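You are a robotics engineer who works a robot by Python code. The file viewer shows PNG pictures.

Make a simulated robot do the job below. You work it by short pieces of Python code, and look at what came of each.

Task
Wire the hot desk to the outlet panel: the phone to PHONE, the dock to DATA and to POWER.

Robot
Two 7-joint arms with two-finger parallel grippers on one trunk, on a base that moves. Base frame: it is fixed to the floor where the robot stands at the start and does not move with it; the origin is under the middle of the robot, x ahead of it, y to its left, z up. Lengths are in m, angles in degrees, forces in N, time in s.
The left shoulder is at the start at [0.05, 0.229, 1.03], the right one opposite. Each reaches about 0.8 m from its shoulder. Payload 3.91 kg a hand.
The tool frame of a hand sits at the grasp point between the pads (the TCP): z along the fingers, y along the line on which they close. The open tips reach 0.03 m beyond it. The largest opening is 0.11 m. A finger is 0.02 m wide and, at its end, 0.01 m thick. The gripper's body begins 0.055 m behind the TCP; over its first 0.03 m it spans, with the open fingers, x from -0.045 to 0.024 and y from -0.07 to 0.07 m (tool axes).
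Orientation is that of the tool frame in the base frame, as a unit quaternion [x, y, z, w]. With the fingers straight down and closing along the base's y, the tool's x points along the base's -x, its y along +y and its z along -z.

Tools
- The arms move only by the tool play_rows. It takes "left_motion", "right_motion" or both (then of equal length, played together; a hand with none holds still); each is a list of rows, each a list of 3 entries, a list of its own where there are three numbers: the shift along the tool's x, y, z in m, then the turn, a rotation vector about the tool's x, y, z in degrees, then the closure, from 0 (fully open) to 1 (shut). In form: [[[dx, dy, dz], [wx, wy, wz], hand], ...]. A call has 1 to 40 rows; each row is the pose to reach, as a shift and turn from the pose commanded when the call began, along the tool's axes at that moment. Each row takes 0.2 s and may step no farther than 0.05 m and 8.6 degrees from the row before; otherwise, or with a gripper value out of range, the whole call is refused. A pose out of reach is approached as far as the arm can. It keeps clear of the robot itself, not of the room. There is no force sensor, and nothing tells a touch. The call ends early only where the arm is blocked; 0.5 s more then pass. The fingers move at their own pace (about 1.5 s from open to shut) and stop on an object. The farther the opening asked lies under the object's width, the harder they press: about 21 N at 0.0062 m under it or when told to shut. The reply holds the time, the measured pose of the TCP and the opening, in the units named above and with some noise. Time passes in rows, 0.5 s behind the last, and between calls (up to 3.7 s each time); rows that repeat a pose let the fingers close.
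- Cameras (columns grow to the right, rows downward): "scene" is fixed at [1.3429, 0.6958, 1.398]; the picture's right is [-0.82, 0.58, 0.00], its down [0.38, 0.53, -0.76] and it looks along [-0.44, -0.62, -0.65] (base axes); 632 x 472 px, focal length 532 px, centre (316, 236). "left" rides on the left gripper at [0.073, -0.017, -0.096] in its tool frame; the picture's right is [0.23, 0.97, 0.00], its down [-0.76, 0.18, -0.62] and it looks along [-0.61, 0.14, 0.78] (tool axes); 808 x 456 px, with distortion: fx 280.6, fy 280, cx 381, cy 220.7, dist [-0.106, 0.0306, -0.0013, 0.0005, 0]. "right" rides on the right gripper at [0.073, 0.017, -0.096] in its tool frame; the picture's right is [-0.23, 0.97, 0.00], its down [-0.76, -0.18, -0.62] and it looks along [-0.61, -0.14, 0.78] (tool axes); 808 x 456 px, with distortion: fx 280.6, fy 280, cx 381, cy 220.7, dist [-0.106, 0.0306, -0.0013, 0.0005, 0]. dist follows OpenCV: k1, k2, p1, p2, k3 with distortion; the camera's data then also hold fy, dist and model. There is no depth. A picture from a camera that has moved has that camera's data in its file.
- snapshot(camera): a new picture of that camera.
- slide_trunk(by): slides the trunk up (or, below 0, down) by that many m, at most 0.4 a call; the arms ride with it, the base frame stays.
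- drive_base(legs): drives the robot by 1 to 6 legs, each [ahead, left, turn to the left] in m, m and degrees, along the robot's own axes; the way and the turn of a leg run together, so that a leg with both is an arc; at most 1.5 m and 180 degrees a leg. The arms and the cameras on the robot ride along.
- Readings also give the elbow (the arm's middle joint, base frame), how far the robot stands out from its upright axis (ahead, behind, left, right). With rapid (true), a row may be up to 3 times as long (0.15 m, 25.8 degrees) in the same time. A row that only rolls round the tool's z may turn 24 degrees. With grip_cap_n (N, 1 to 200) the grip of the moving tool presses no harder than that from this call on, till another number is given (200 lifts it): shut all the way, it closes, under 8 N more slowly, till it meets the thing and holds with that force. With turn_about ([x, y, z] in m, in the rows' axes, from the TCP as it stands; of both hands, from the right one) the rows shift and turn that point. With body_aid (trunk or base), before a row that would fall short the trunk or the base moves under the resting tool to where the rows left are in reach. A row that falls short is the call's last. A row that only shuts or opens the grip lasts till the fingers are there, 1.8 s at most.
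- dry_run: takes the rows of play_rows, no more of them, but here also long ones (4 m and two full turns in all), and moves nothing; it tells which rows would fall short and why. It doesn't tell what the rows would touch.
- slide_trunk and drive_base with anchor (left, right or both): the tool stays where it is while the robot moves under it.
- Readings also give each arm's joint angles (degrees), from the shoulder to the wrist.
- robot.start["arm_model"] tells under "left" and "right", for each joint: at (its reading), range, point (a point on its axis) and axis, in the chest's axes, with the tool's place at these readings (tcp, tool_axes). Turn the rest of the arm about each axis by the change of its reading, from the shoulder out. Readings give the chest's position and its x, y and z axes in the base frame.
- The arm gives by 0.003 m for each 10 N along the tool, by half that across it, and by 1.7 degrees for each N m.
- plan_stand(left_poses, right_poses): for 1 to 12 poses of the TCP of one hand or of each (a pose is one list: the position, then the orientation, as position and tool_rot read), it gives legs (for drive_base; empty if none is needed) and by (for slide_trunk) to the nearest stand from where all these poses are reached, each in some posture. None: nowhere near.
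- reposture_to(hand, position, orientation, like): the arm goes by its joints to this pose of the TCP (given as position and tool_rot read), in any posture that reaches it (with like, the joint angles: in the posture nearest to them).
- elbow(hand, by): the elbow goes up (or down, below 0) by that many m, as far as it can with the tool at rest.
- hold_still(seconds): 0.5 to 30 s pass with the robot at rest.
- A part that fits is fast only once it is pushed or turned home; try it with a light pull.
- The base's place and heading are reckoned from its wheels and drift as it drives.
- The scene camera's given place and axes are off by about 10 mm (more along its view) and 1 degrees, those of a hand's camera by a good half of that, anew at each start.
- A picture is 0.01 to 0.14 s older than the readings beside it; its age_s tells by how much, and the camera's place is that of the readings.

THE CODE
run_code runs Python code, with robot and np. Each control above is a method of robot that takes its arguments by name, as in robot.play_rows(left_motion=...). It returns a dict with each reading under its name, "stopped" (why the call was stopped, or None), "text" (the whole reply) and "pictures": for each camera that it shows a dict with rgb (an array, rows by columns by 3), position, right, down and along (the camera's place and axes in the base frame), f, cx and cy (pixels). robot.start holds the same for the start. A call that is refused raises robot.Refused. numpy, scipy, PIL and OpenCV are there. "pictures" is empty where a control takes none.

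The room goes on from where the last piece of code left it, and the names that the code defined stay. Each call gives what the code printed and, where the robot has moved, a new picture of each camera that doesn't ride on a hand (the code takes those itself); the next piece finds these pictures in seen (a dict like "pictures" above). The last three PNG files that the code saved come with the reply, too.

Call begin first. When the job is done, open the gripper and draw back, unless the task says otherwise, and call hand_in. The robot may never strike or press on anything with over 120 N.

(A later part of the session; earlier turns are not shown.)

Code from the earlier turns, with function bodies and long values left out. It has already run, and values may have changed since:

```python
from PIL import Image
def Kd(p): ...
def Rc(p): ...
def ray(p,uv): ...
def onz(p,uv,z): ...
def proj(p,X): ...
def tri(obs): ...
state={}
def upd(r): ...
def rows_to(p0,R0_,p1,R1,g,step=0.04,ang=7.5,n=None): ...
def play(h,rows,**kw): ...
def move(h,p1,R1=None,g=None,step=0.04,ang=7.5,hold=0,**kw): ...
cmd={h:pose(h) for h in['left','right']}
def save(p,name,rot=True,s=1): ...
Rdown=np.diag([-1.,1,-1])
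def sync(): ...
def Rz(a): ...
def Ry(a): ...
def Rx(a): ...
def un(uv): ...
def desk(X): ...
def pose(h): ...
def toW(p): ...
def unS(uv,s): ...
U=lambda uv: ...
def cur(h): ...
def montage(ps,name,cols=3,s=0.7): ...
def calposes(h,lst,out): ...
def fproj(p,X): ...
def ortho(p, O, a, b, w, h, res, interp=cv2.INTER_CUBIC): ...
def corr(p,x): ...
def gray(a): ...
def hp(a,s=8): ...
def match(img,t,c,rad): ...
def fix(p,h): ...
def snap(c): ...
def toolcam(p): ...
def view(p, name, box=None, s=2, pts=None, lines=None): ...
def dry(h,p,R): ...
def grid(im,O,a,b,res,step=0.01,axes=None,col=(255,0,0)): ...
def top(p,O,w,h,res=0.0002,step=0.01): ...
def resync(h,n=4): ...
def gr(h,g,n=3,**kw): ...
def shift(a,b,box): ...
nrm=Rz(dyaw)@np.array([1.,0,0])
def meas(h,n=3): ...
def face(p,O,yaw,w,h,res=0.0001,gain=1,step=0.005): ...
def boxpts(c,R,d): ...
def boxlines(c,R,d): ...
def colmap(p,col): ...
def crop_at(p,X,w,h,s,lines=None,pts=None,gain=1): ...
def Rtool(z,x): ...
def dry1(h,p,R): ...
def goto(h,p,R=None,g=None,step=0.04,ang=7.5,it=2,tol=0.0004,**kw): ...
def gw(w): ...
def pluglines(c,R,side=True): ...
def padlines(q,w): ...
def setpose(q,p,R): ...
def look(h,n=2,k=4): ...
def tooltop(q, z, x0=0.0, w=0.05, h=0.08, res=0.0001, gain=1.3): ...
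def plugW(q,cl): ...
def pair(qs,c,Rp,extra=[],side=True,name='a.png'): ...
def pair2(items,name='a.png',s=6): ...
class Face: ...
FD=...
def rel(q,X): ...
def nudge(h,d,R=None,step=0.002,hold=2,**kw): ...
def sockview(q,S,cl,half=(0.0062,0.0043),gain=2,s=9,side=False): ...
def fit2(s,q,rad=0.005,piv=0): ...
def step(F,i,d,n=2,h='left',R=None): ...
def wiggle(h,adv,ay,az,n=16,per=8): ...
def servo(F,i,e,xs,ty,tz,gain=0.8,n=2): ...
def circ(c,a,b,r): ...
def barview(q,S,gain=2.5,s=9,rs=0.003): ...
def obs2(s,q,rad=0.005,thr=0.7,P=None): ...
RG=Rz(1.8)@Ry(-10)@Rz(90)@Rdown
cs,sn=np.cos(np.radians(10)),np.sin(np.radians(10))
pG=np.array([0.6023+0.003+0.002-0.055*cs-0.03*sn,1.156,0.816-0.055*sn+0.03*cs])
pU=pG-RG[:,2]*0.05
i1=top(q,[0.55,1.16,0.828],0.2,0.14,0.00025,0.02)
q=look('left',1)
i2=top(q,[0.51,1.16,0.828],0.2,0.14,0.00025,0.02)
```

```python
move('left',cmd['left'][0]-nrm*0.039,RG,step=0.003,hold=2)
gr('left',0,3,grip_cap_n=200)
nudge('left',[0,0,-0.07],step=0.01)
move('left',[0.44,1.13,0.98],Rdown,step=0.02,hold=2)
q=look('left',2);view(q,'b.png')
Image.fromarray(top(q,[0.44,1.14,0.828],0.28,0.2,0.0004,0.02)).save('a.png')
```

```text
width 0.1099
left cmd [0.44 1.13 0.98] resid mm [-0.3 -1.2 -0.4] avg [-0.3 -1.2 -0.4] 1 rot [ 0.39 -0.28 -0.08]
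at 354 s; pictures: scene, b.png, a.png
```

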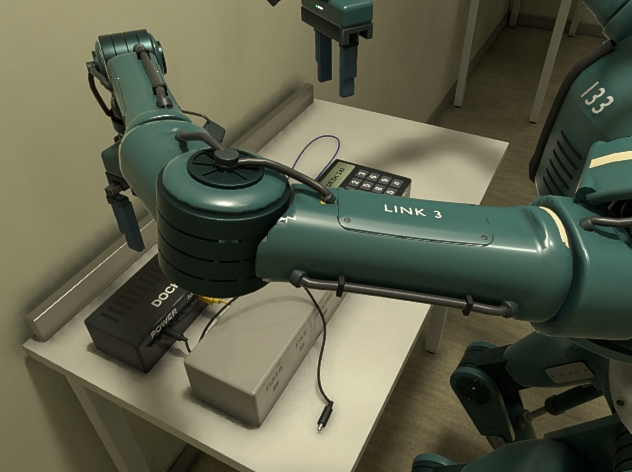

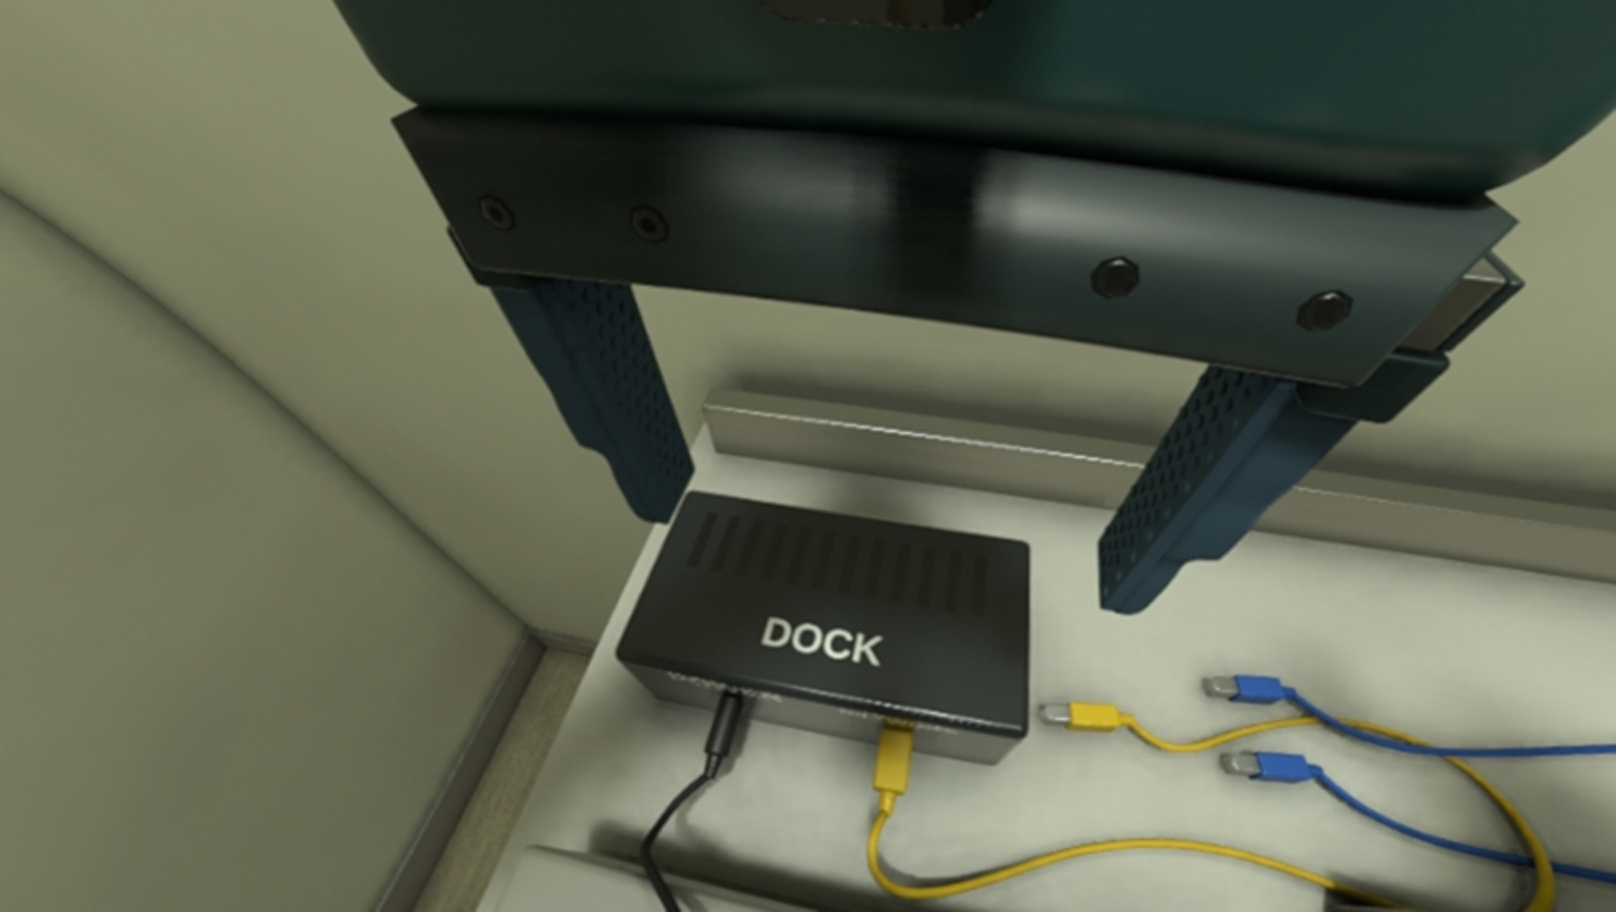

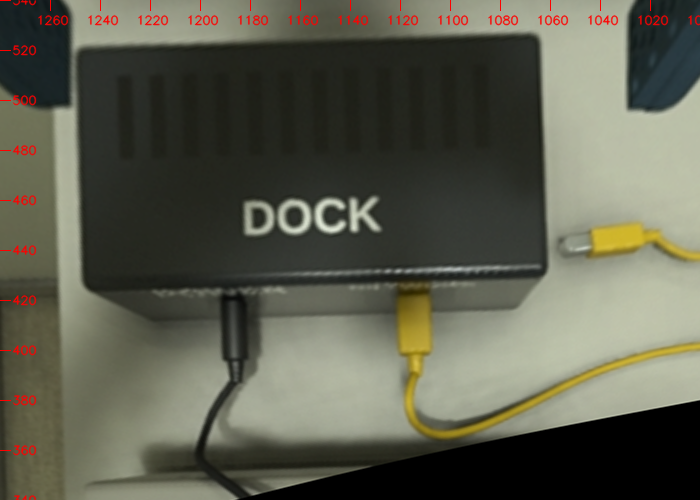

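```python
PV=[]
move('left',[0.22,1.17,0.98],Rdown)
for p_,R_ in (([0.19,1.17,0.90],Ry(-12)@Rdown),([0.19,1.15,0.87],Ry(-20)@Rdown),([0.17,1.08,0.93],Ry(-15)@Rdown),([0.19,1.08,0.89],Ry(-10)@Rdown),([0.19,1.0,0.89],Ry(-15)@Rdown),([0.195,0.98,0.86],Ry(-15)@Rdown)):
    move('left',p_,R_,step=0.025,hold=3);PV.append(look('left',3))
O=[0.2435,1.09,0.805]
Image.fromarray(np.vstack([face(p,O,1.7,0.32,0.05,0.0002,1.3,0.01) for p in PV])).save('a.png');view(PV[2],'b.png')
```

```text
left cmd [0.19 1.17 0.9 ] resid mm [-3.1 -1.1  0. ] avg [-3.1 -1.1  0. ] 1 rot [0.19 0.1  0.06]
off 0.025480704049785703 6.504285758050443 time_s: 357.7
left_position: [1.1186, 0.3733, 0.8915]
left_tool_rot: [0.513, 0.85, -0.06, 0.101]
left_grip_width: 0.1099
left_joint angles: [100.6, 72.8, -111.2, 143.6, 69.6, -76.9, 73.5]
left_elbow: [1.2837, 0.6438, 1.1241]
left hand out of reach, approached as far as the arm can: row 1 (row 1: joint 4 at its end (1 is at the shoulder); short by 0.009 m and 2.0 degrees)
right_position: [0.9131, 0.1073, 1.0798]
right_tool_rot: [1.0, -0.021, -0.001, -0.003]
right_grip_width: 0.0501
right_joint angles: [119.3, 20.1, -101.7, 85.9, -62.3, 91.3, 3.3]
right_elbow: [0.6143, 0.1199, 1.2598]
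left joints allow a turn about the tool's z of: [250.0, -100.0]
trunk travel left (down, up): [-0.333, 0.17]
robot x, y, heading: [0.7522, 0.5431, -62.2]
stands out: [0.54, 0.295, 0.58, 0.383]
chest position: [0.7504, 0.5429, 1.1121]
chest axes: [[0.4648, -0.8854, -0.0002], [0.8854, 0.4648, 0.0001], [0.0, -0.0002, 1.0]]
left cmd [0.1915 1.1636 0.8915] resid mm [-0.8 -0.7  0.3] avg [-1.9 -0.9  0.2] 2 rot [ 0.06 -0.04  0.04]
off 0.08991983598734958 1.255114854831515 time_s: 358.2
left_position: [1.1145, 0.3717, 0.893]
left_tool_rot: [0.513, 0.85, -0.061, 0.103]
left_grip_width: 0.1099
left_joint angles: [100.7, 72.1, -110.8, 143.6, 70.1, -77.2, 74.2]
left_elbow: [1.2861, 0.6397, 1.1249]
left hand out of reach, approached as far as the arm can: row 1 (row 1: joint 4 at its end (1 is at the shoulder); short by 0.019 m and 0.0 degrees)
right_position: [0.913, 0.1074, 1.0798]
right_tool_rot: [1.0, -0.021, -0.001, -0.003]
right_grip_width: 0.0501
right_joint angles: [119.3, 20.1, -101.7, 85.8, -62.3, 91.3, 3.3]
right_elbow: [0.6143, 0.1199, 1.2598]
left joints allow a turn about the tool's z of: [250.0, -100.0]
trunk travel left (down, up): [-0.333, 0.17]
robot x, y, heading: [0.7522, 0.5431, -62.2]
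stands out: [0.54, 0.295, 0.579, 0.383]
chest position: [0.7503, 0.543, 1.1121]
chest axes: [[0.4648, -0.8854, -0.0001], [0.8854, 0.4648, 0.0001], [-0.0001, -0.0001, 1.0]]
left cmd [0.191  1.1592 0.893 ] resid mm [-0.3  1.5  0.5] avg [-1.4 -0.1  0.3] 3 rot [0.06 0.08 0.15]
left cmd [0.19 1.08 0.89] resid mm [ 1.1 -1.3 -2.9] avg [ 1.1 -1.3 -2.9] 1 rot [-0.05 -0.28  0.29]
left cmd [0.19 1.   0.89] resid mm [ 1.3 -1.5  0.2] avg [ 1.3 -1.5  0.2] 1 rot [0.12 0.02 0.  ]
left cmd [0.195 0.98  0.86 ] resid mm [ 1.  -1.1 -0.3] avg [ 1.2 -1.3 -0.1] 2 rot [-0.04 -0.09 -0.16]
at 362 s; pictures: scene, a.png, b.png
```

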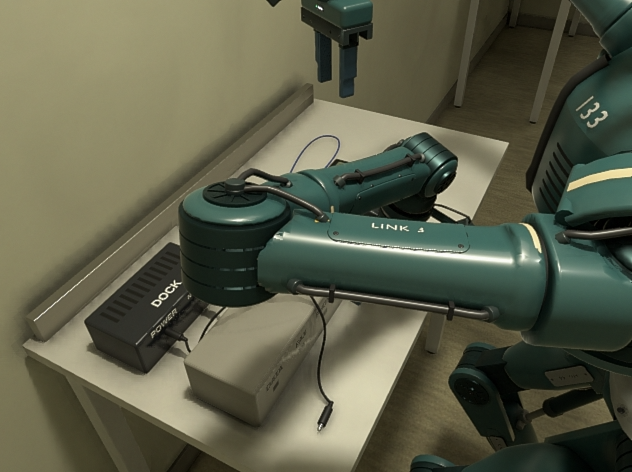

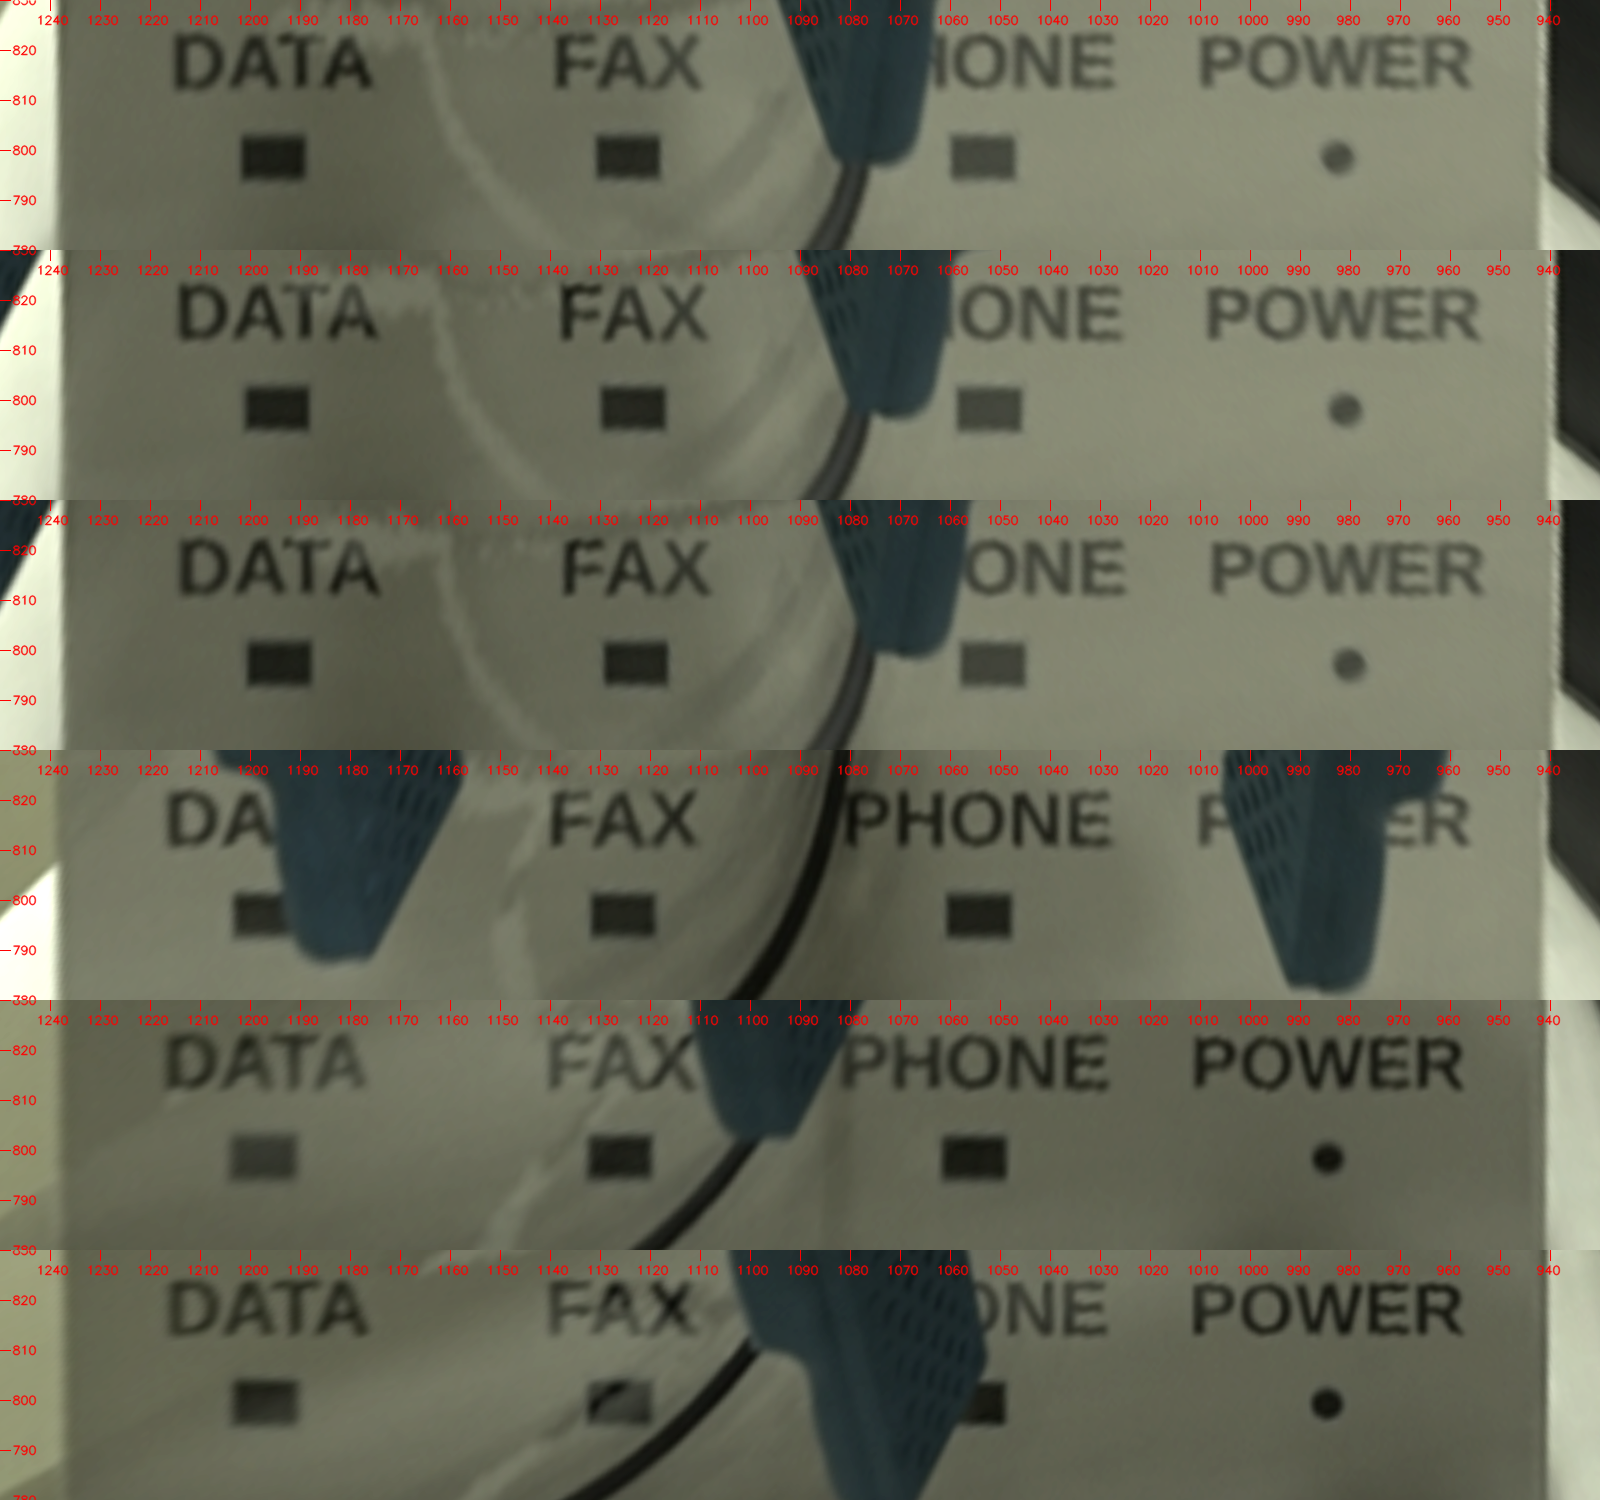

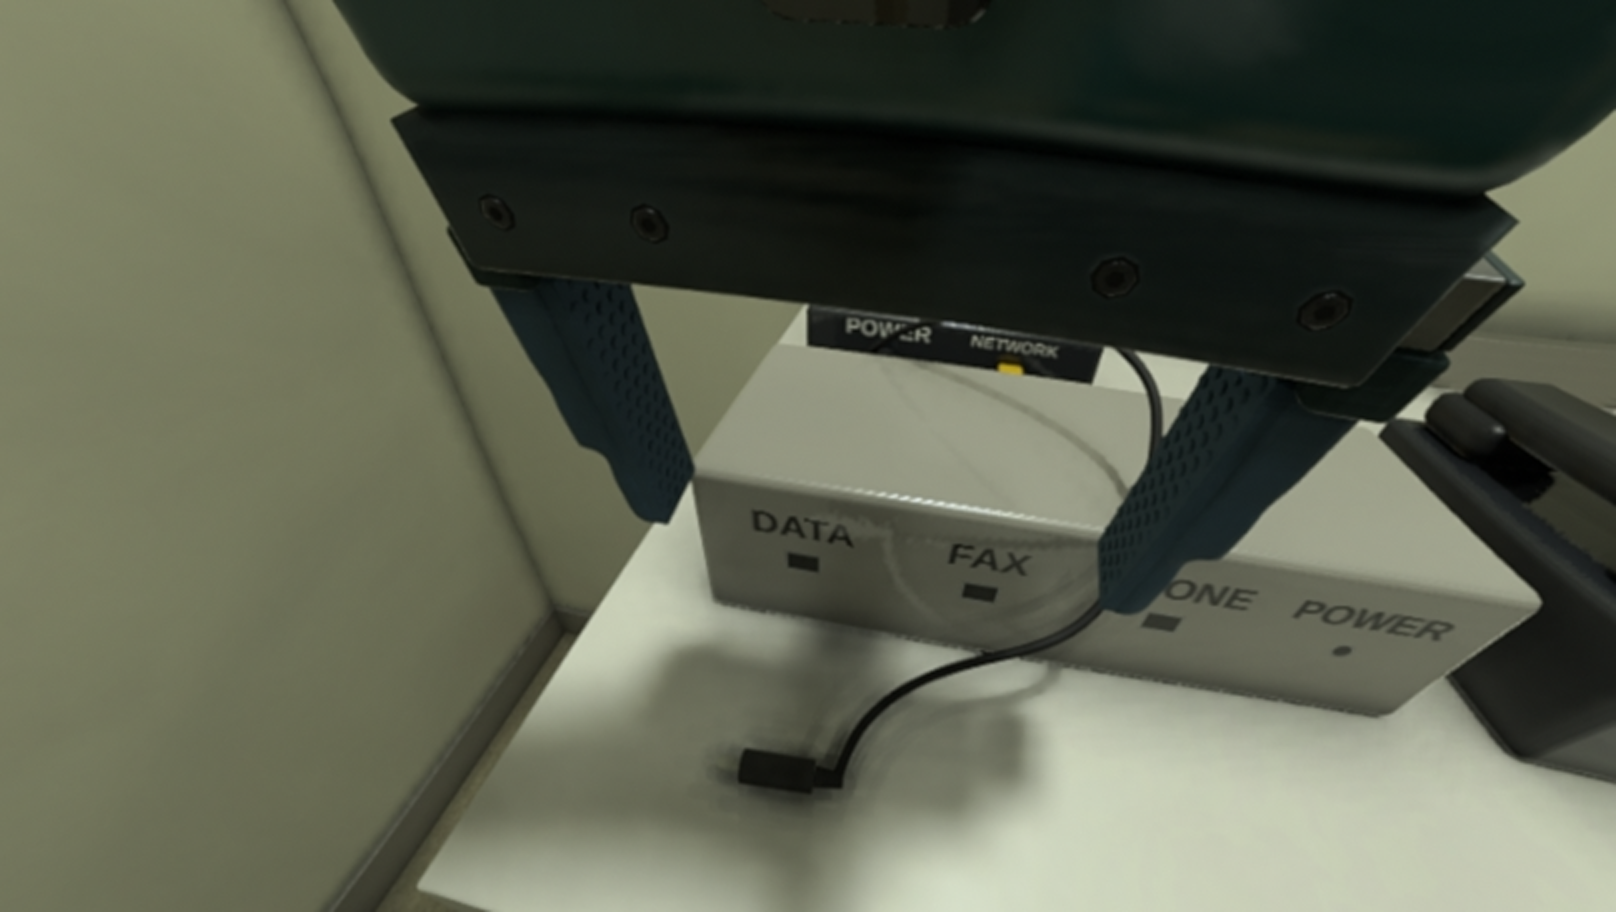

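```python
v0,v3,v4,v5=PV[0],PV[3],PV[4],PV[5]
pat=[(v0,1.1953,0.7985,0.018,0.014),(v0,1.1244,0.7985,0.018,0.014),(v3,1.0542,0.797,0.018,0.014),(v5,0.9846,0.7993,0.012,0.012),
 (v0,1.209,0.8177,0.016,0.015),(v0,1.1955,0.8177,0.014,0.015),(v0,1.183,0.8177,0.016,0.015),
 (v0,1.1335,0.8177,0.014,0.015),(v0,1.117,0.8177,0.016,0.015),
 (v3,1.066,0.8162,0.014,0.015),(v3,1.053,0.8162,0.014,0.015),(v3,1.036,0.8162,0.018,0.015),
 (v5,1.004,0.818,0.018,0.015),(v5,0.985,0.818,0.016,0.015),(v5,0.966,0.818,0.018,0.015)]
FP=Face(None,O,1.7,pat)
vs=[setpose(v,(v['raw'][0]+v['tool'][0])/2,v['raw'][1]) for v in PV]
out=FP.ba(vs);print(FP.W[:4],np.linalg.norm(np.diff(FP.W[:4],axis=0),axis=1))
move('left',[0.19,1.08,0.95],Rz(45)@Rdown)
move('left',[0.17,1.15,0.90],Rz(88)@Rdown,gw(0.03),hold=2)
B2=look('left',2)
Image.fromarray(top(B2,[0.18,1.16,0.7673],0.128,0.08,0.0001,0.005)).save('a.png');view(B2,'b.png')
```

```text
nobs [14, 14, 14, 10, 15, 12] rms 0.08399781010866547 dX -0.0014544753958168283 yaw 1.7620880741948561
[[0.2388 1.1948 0.8004]
 [0.241  1.1246 0.8002]
 [0.2431 1.0543 0.8001]
 [0.2453 0.9841 0.7999]] [0.0703 0.0703 0.0703]
left cmd [0.17 1.15 0.9 ] resid mm [ 0.2 -2.  -2.4] avg [ 0.2 -2.  -2.4] 1 rot [ 0.04 -0.01  0.16]
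at 366 s; pictures: scene, a.png, b.png
```

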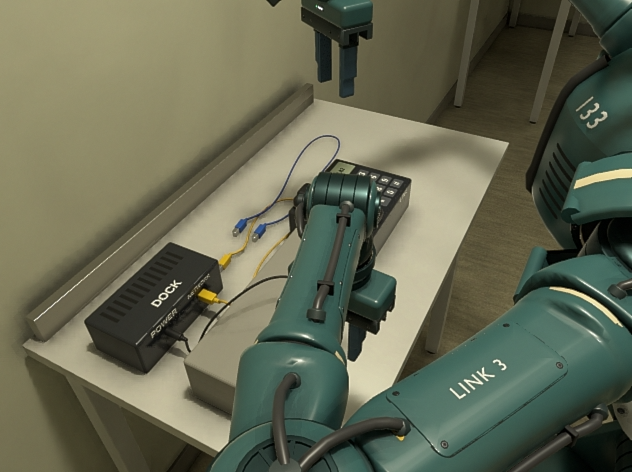

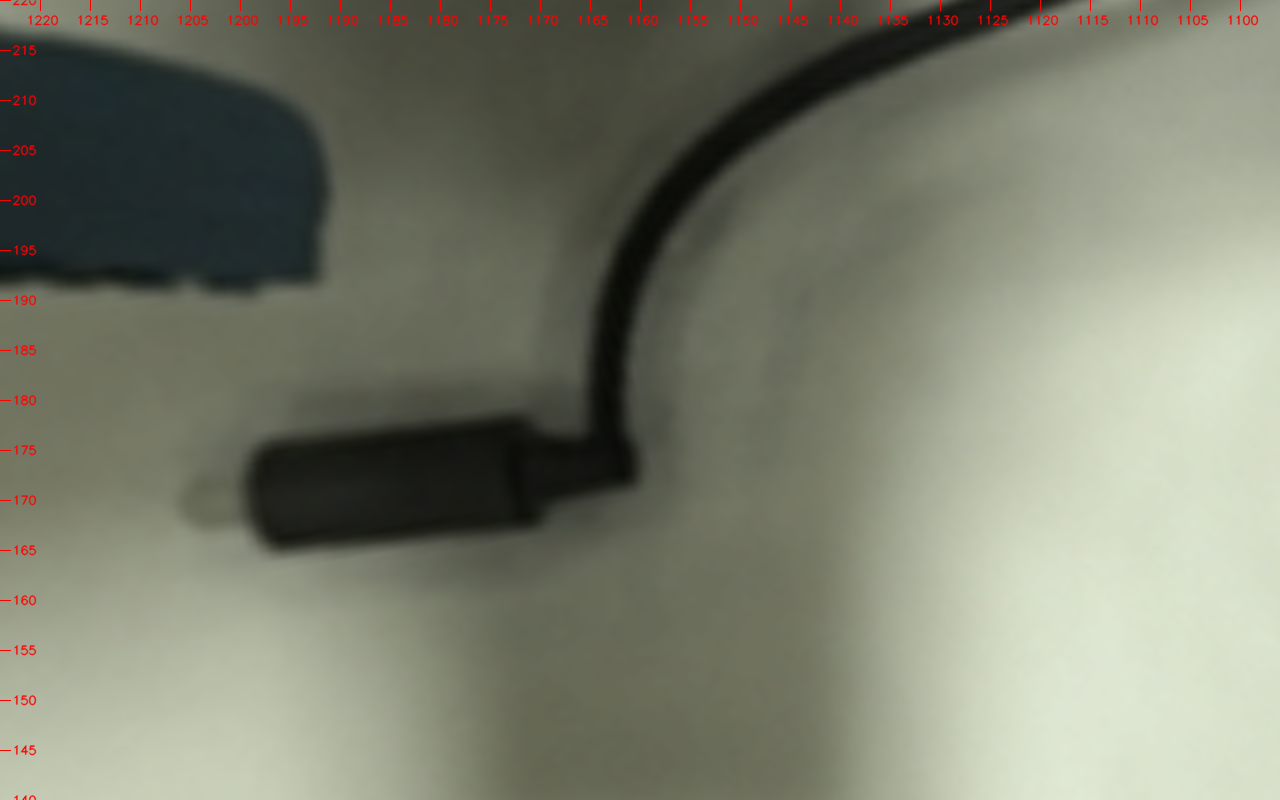

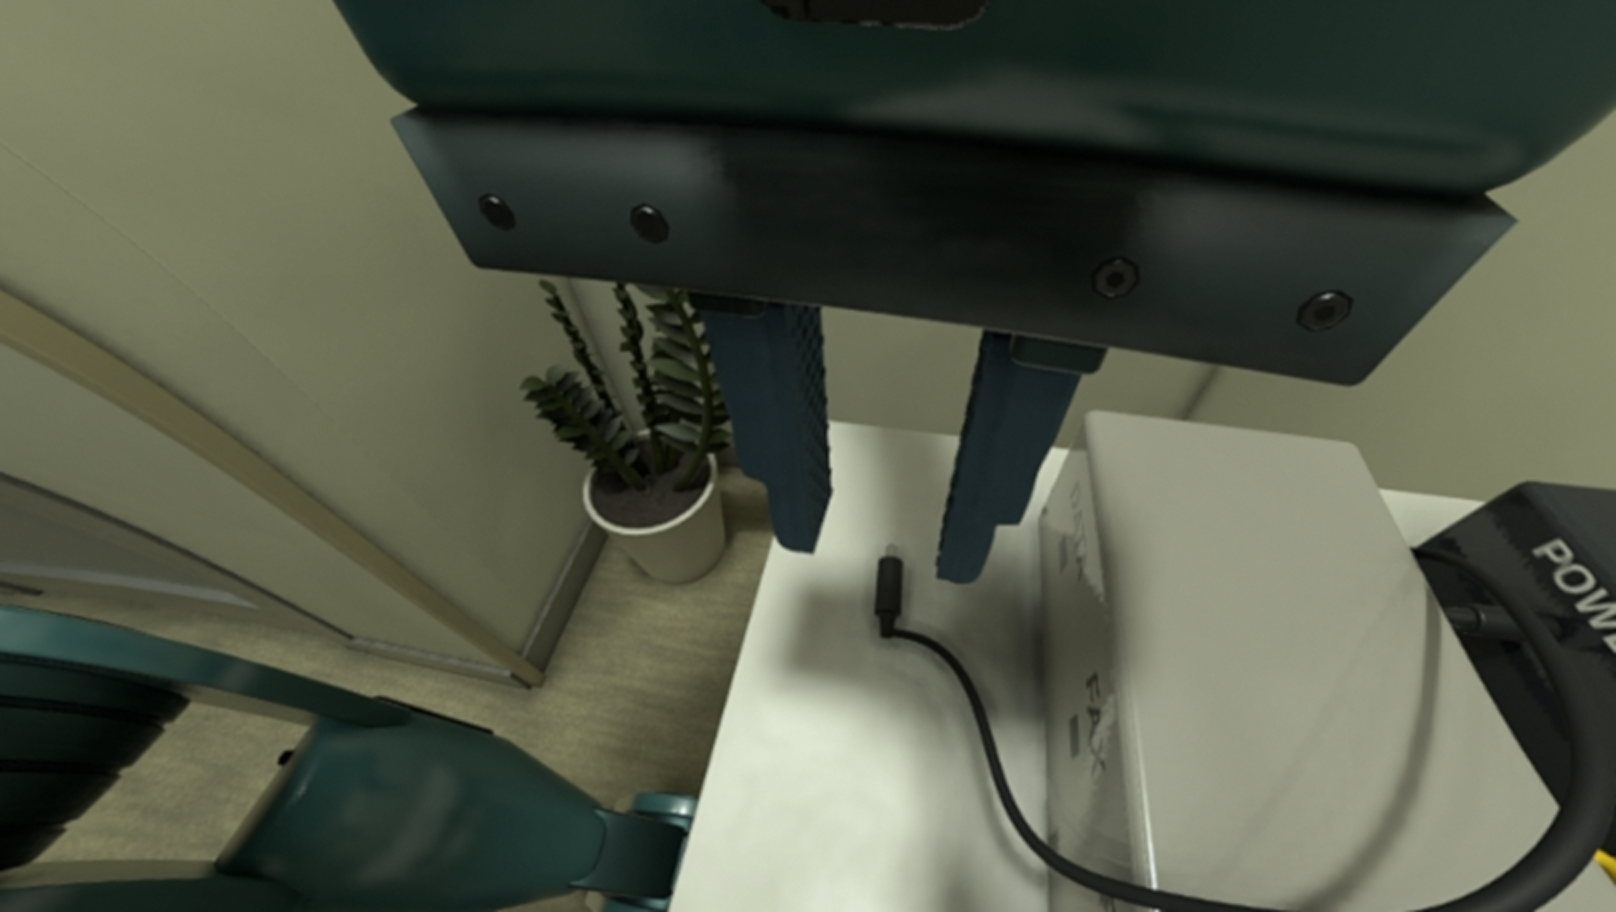

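```python
Wc=FP.W[2].copy();FP.W=(FP.W-Wc)*(0.0701/0.0703)+Wc+[-0.0003,0,0.0005]
pyaw=95.5;Rg=Rz(pyaw)@Rdown;ax=Rz(pyaw)@np.array([1.,0,0])
pc=np.array([0.1717,1.184,0.767]);pg=pc-0.0035*ax
move('left',[pg[0],pg[1]+0.002,0.83],Rg,gw(0.028),step=0.015,hold=2);qa=look('left')
move('left',[pg[0],pg[1]+0.002,0.804],Rg,step=0.01,hold=2);qb=look('left')
print(state['left_joint angles'])
Image.fromarray(np.hstack([tooltop(q,q['tool'][0][2]-0.7673,gain=1.8) for q in(qa,qb)])).save('a.png')
```

```text
left cmd [0.172  1.1825 0.83  ] resid mm [ 1.1 -1.7 -0.3] avg [ 1.1 -1.7 -0.3] 1 rot [ 0.15 -0.11  0.04]
left cmd [0.172  1.1825 0.804 ] resid mm [ 0.9 -0.9 -0.7] avg [ 1.  -1.3 -0.5] 2 rot [ 0.17 -0.21  0.03]
[84.5, 71.1, -110.5, 133.4, 70.2, -73.1, 161.3]
at 369 s; pictures: scene, a.png
```

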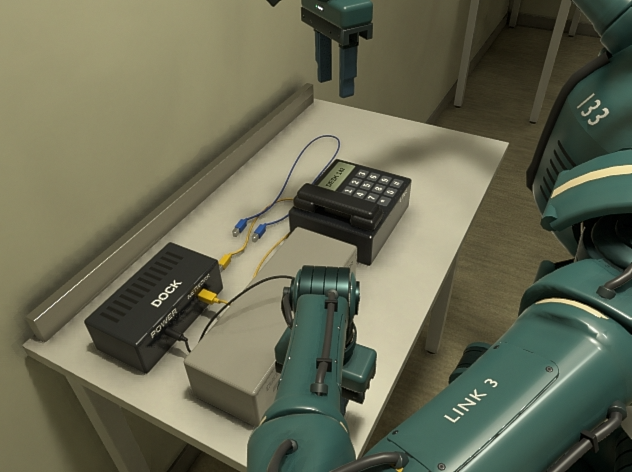

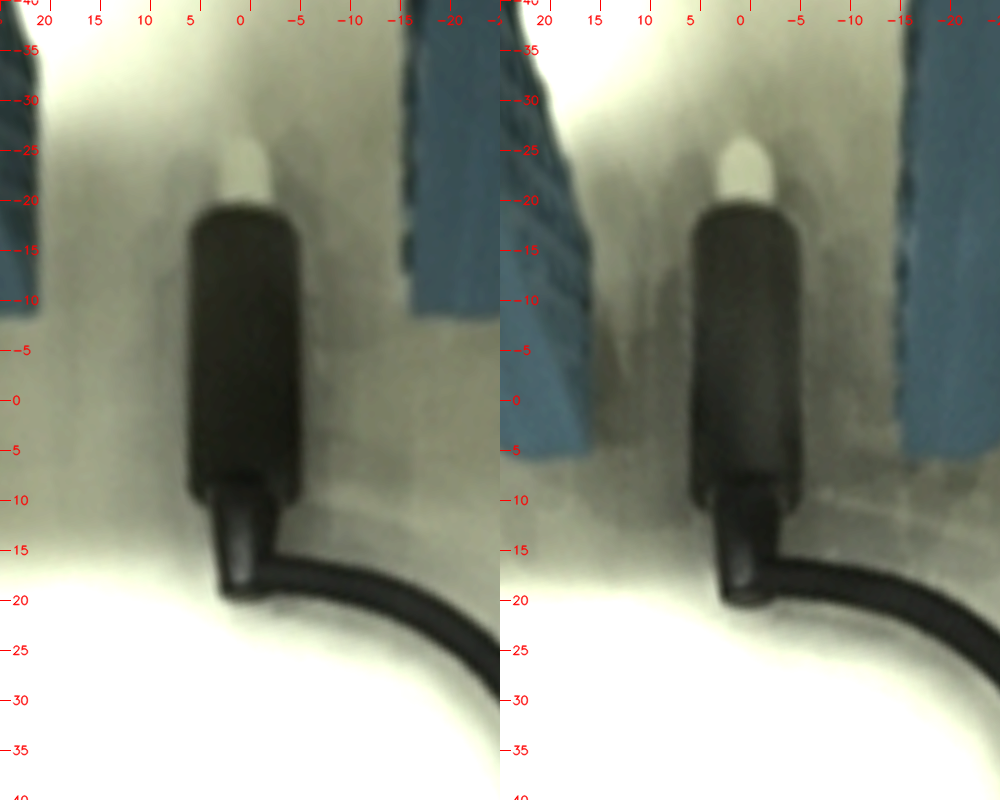

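```python
nudge('left',[0.0003,0.0003,0.010],step=0.005);qa=look('left')
gr('left',1,3);qb=look('left')
move('left',cmd['left'][0]+[0,0,0.05],step=0.012,hold=2);qc=look('left')
zt=qa['tool'][0][2]-0.7673;print(zt)
Image.fromarray(np.hstack([tooltop(q,zt,gain=1.8) for q in(qa,qb,qc)])).save('a.png')
move('left',[0.18,1.12,0.875],Rz(50)@Rdown,step=0.012,ang=6,hold=2);q1=look('left',1)
move('left',[0.19,1.05,0.875],Rz(10)@Rdown,step=0.012,ang=6,hold=2);q2=look('left',1)
Image.fromarray(np.vstack([view(q1,None,s=1.5),view(q2,None,s=1.5)])).save('b.png')
```

```text
left cmd [0.1718 1.1822 0.794 ] resid mm [ 0.8 -1.1 -1.6] avg [ 0.9 -1.2 -0.9] 3 rot [ 0.17 -0.12  0.09]
width 0.0109
left cmd [0.1718 1.1822 0.794 ] resid mm [ 0.8 -1.1 -1.6] avg [ 0.9 -1.2 -0.9] 3 rot [ 0.18 -0.12  0.08]
left cmd [0.1718 1.1822 0.844 ] resid mm [-0.1  0.2  1.4] avg [ 0.6 -0.9 -0.3] 4 rot [ 0.15 -0.11  0.  ]
0.025805867096333923
left cmd [0.18  1.12  0.875] resid mm [ 0.8 -0.6 -1.7] avg [ 0.8 -0.6 -1.7] 1 rot [ 0.19  0.06 -0.08]
left cmd [0.19  1.05  0.875] resid mm [-0.3 -1.  -0.2] avg [-0.3 -1.  -0.2] 1 rot [ 0.21 -0.19  0.04]
at 377 s; pictures: scene, a.png, b.png
```

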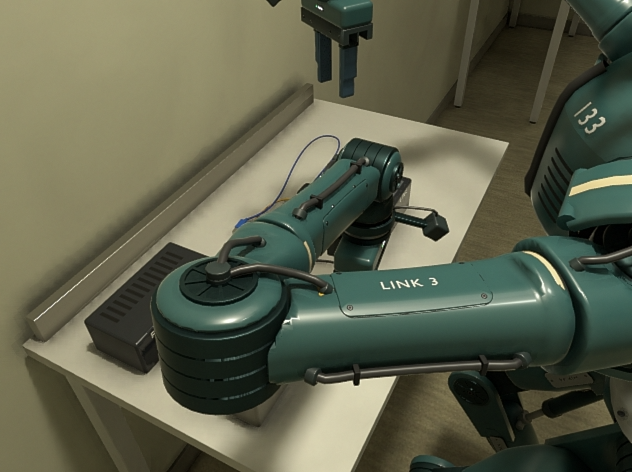

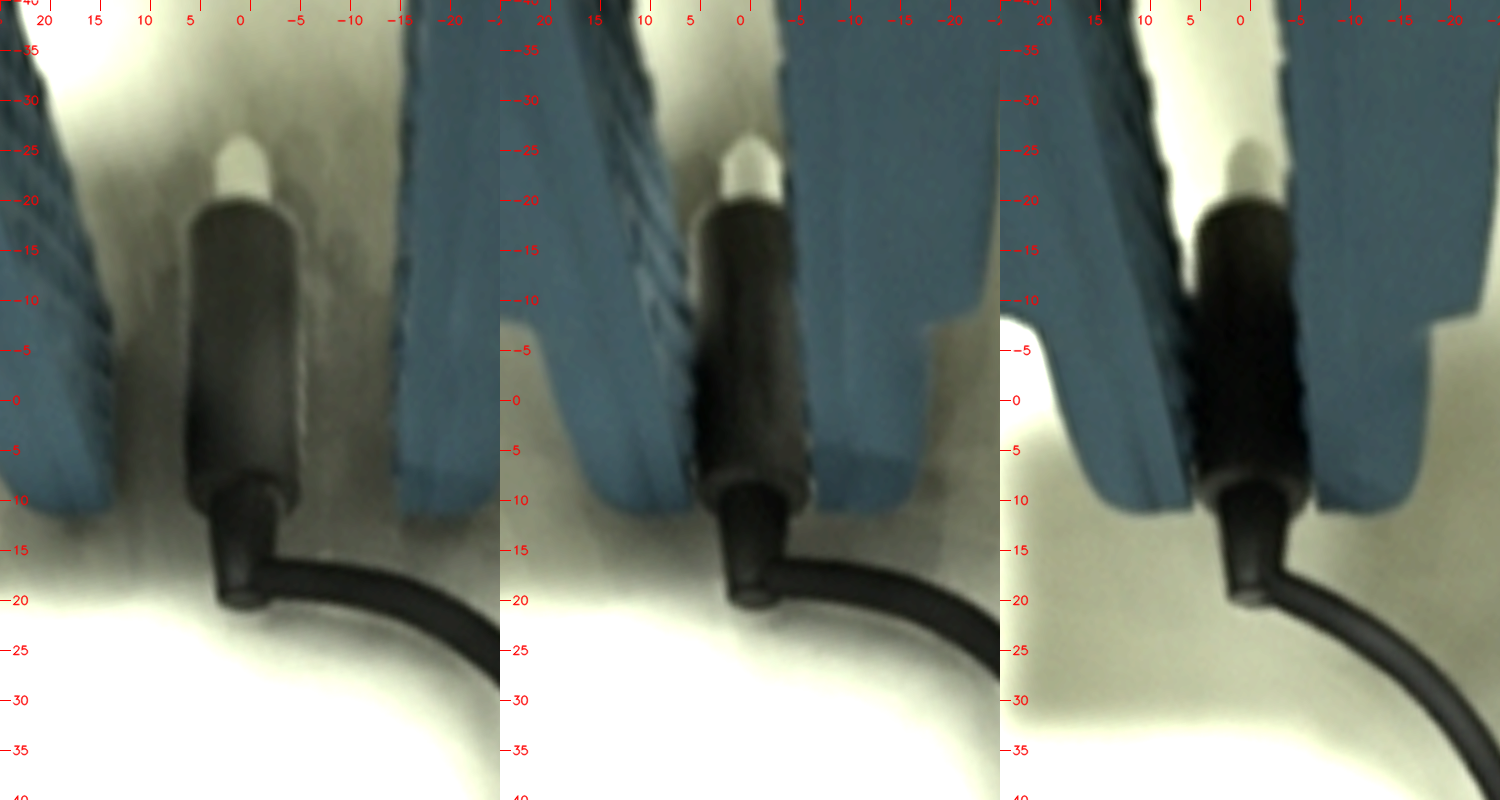

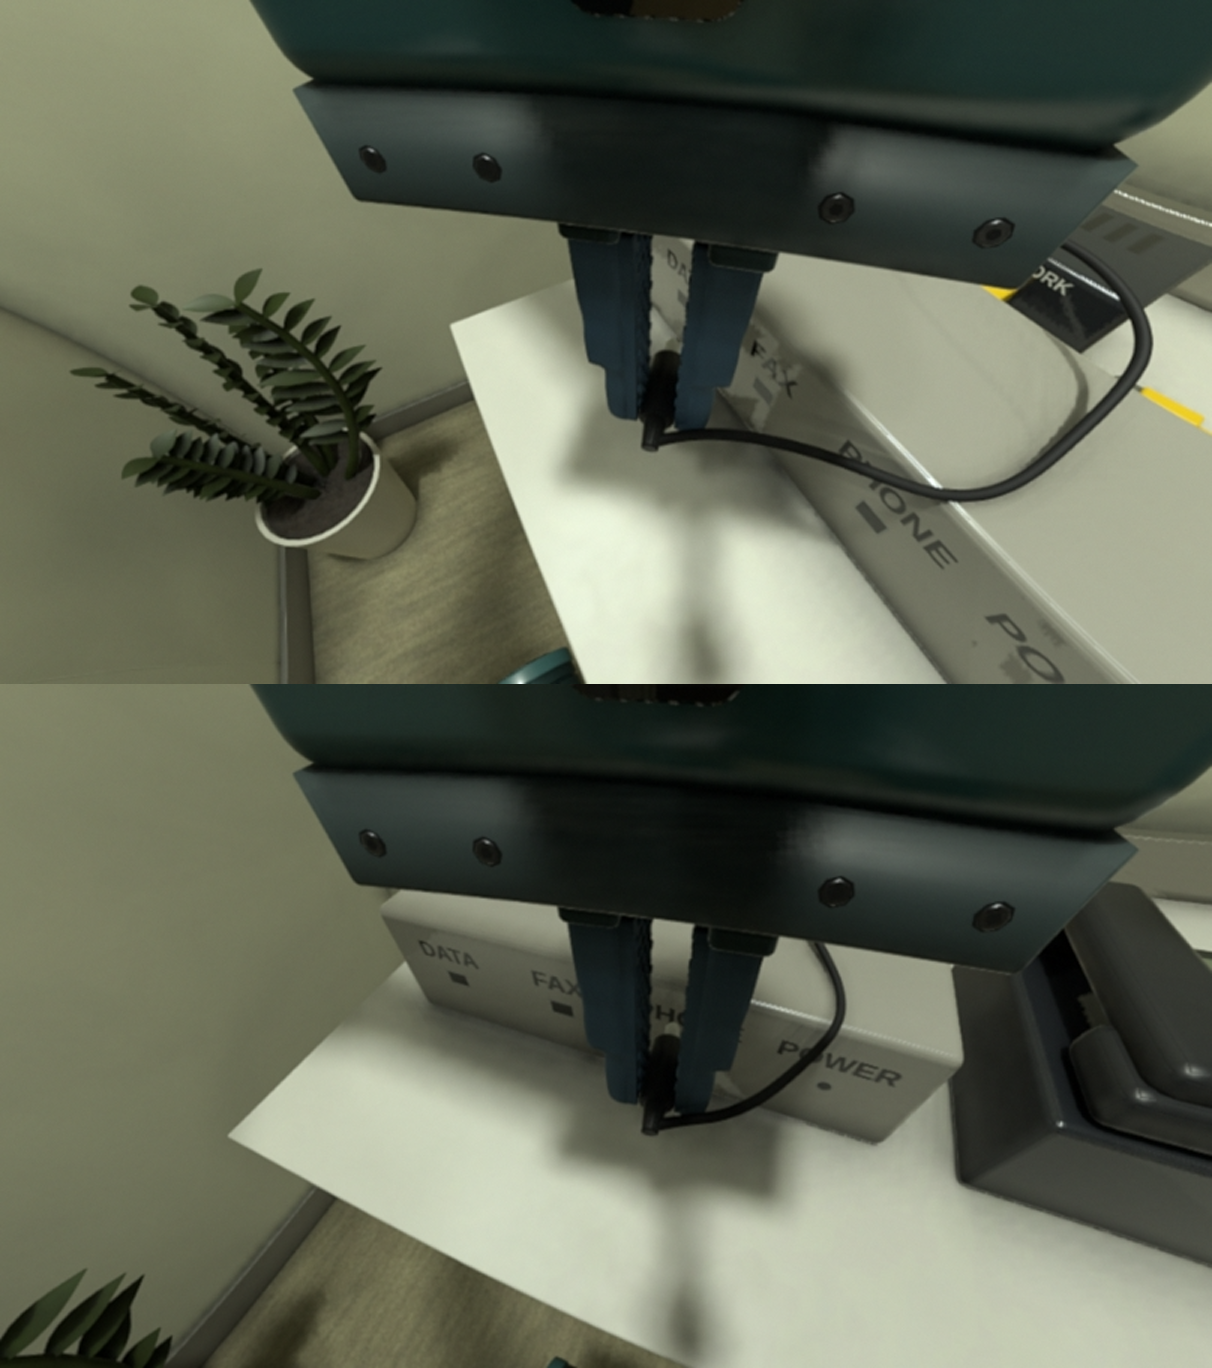

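```python
RI=Rz(1.75)@Rdown
TIPL=np.array([-0.0252,0.0,0.0252])
move('left',[0.20,0.985,0.865],RI,step=0.01,ang=4,hold=1)
move('left',[0.207,0.984,0.827],RI,step=0.01,hold=2)
q=look('left',3);view(q,'b.png')
q=fit2(FP,q,rad=0.006,piv=3);e=rel(q,FP.W[3])-TIPL;print(e)
Image.fromarray(barview(q,FP.W[3],gain=1.8)).save('a.png')
```

```text
left cmd [0.207 0.984 0.827] resid mm [-0.9  1.7 -1.5] avg [-0.9  1.7 -1.5] 1 rot [-0.01  0.04  0.24]
 fit2 [0, 1, 2, 4, 5, 6, 7, 8, 9, 10, 11] rms 0.17 object shift mm [0.83 0.08 0.2 ] object yaw 0.01
[-0.0144 -0.0027 -0.0004]
at 380 s; pictures: scene, b.png, a.png
```

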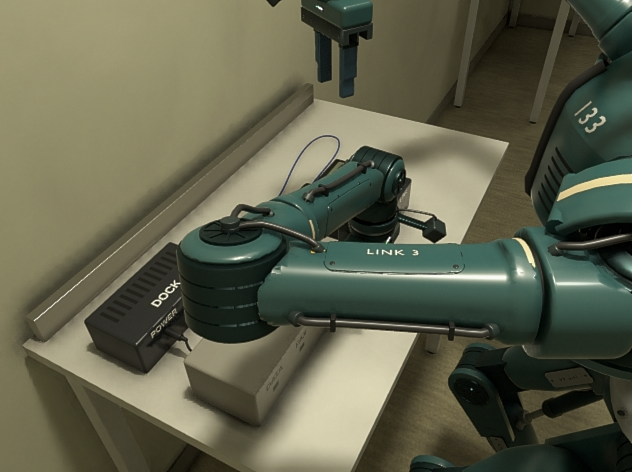

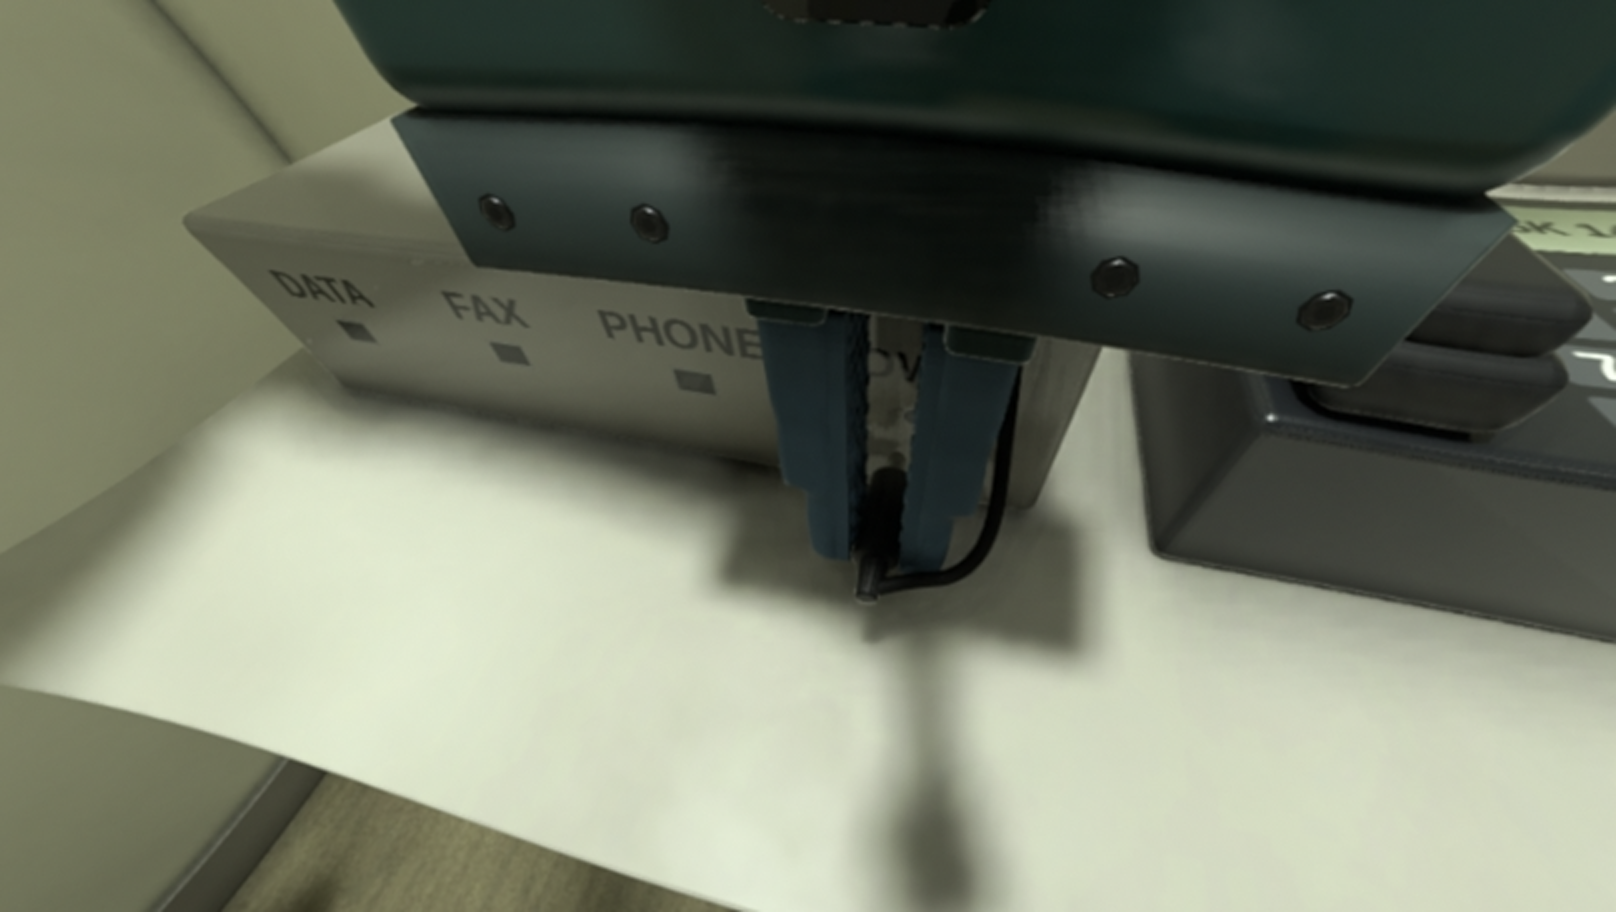

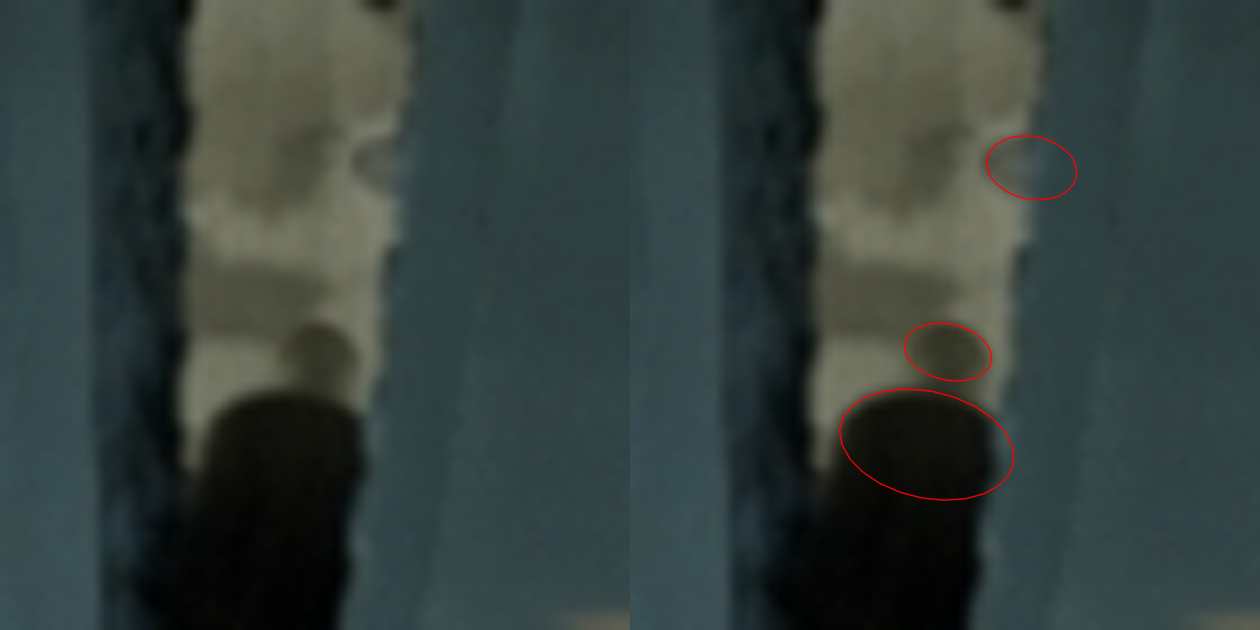

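```python
FP.skip=(3,11,12,13,14)
q,e=servo(FP,3,e,[-0.008,-0.005,-0.0025,-0.001],-0.00015,0.0001,gain=0.7)
i1=barview(q,FP.W[3],gain=1.8)
q,e=step(FP,3,[-0.0015,0.4*(e[1]+0.00015),0.4*e[2]])
x0=cmd['left'][0][0]-e[0];Sp=snap('scene')
for i in range(4):
    q,e=step(FP,3,[-0.0015,0,0]);lag=cmd['left'][0][0]-x0-e[0];print('      lag mm %.1f'%(lag*1000),shift(Sp,snap('scene'),(180,375,215,405))[0])
    if lag>0.003: break
Image.fromarray(np.vstack([i1,barview(q,FP.W[3],gain=1.8)])).save('a.png')
```

```text
left cmd [0.2135 0.9824 0.8273] resid mm [ 1.   0.1 -0.1] avg [ 0.1  0.9 -0.8] 2 rot [-0.06  0.01  0.32]
 fit2 [0, 1, 2, 4, 5, 6, 7, 8, 9, 10] rms 0.16 object shift mm [ 0.15  1.31 -0.84] object yaw 0.17
   socket - tip (tool) mm [-6.43  1.2   1.74]
left cmd [0.2149 0.9834 0.8262] resid mm [ 0.6 -0.4 -0.5] avg [ 0.2  0.5 -0.7] 3 rot [0.02 0.11 0.27]
 fit2 [0, 1, 2, 4, 5, 6, 7, 8, 9, 10] rms 0.17 object shift mm [ 0.62  1.11 -0.69] object yaw 0.07
   socket - tip (tool) mm [-5.33  0.5   0.51]
left cmd [0.2177 0.9839 0.8259] resid mm [-0.3 -0.2  0.5] avg [ 0.1  0.3 -0.4] 4 rot [-0.1   0.2   0.33]
 fit2 [0, 1, 2, 4, 5, 6, 7, 8, 9, 10] rms 0.19 object shift mm [ 0.73  1.27 -0.53] object yaw 0.09
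   socket - tip (tool) mm [-2.78  0.34  0.33]
left cmd [0.2195 0.9843 0.8257] resid mm [0.6 1.2 0.6] avg [0.5 0.2 0.1] 4 rot [0.03 0.15 0.39]
 fit2 [0, 1, 2, 4, 5, 6, 7, 8, 9, 10] rms 0.19 object shift mm [0.43 0.17 0.1 ] object yaw 0.10
   socket - tip (tool) mm [-0.25 -0.95  0.11]
left cmd [0.221  0.9841 0.8257] resid mm [-0.7  0.1  0.5] avg [0.1 0.2 0.3] 4 rot [-0.07  0.1   0.25]
 fit2 [0, 1, 2, 4, 5, 6, 7, 8, 9, 10] rms 0.18 object shift mm [ 0.76  0.51 -0.38] object yaw 0.06
   socket - tip (tool) mm [ 0.48 -0.23  0.71]
left cmd [0.2225 0.9841 0.8257] resid mm [0.3 0.  0. ] avg [-0.   0.3  0.4] 4 rot [-0.03  0.16  0.16]
 fit2 [0, 1, 2, 4, 5, 6, 7, 8, 9, 10] rms 0.18 object shift mm [ 1.04  0.64 -0.2 ] object yaw -0.01
   socket - tip (tool) mm [ 1.61 -0.19  0.64]
      lag mm 0.4 [0.0053 0.0064]
left cmd [0.224  0.9842 0.8257] resid mm [-1.7 -0.4 -0.1] avg [-0.4  0.2  0.3] 4 rot [0.11 0.14 0.34]
 fit2 [0, 1, 2, 4, 5, 6, 7, 8, 9, 10] rms 0.19 object shift mm [ 1.4   0.81 -0.37] object yaw 0.10
   socket - tip (tool) mm [ 2.38 -0.12  0.65]
      lag mm 1.1 [0.0084 0.0108]
left cmd [0.2255 0.9842 0.8257] resid mm [-1.2  0.5  0.1] avg [-0.8  0.1  0.1] 4 rot [0.01 0.43 0.17]
 fit2 [0, 1, 2, 4, 5, 6, 7, 8, 9, 10] rms 0.20 object shift mm [ 1.43  0.53 -0.72] object yaw 0.02
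   socket - tip (tool) mm [ 3.27 -0.14  0.79]
      lag mm 1.7 [0.0257 0.0121]
left cmd [0.227  0.9842 0.8257] resid mm [-2.3  0.4  0.1] avg [-1.2  0.1  0. ] 4 rot [-0.01  0.41  0.17]
 fit2 [0, 1, 2, 4, 5, 6, 7, 8, 9, 10] rms 0.18 object shift mm [ 2.1   0.66 -0.72] object yaw 0.02
   socket - tip (tool) mm [ 3.73 -0.13  0.72]
      lag mm 2.7 [0.0297 0.0207]
at 387 s; pictures: scene, a.png
```

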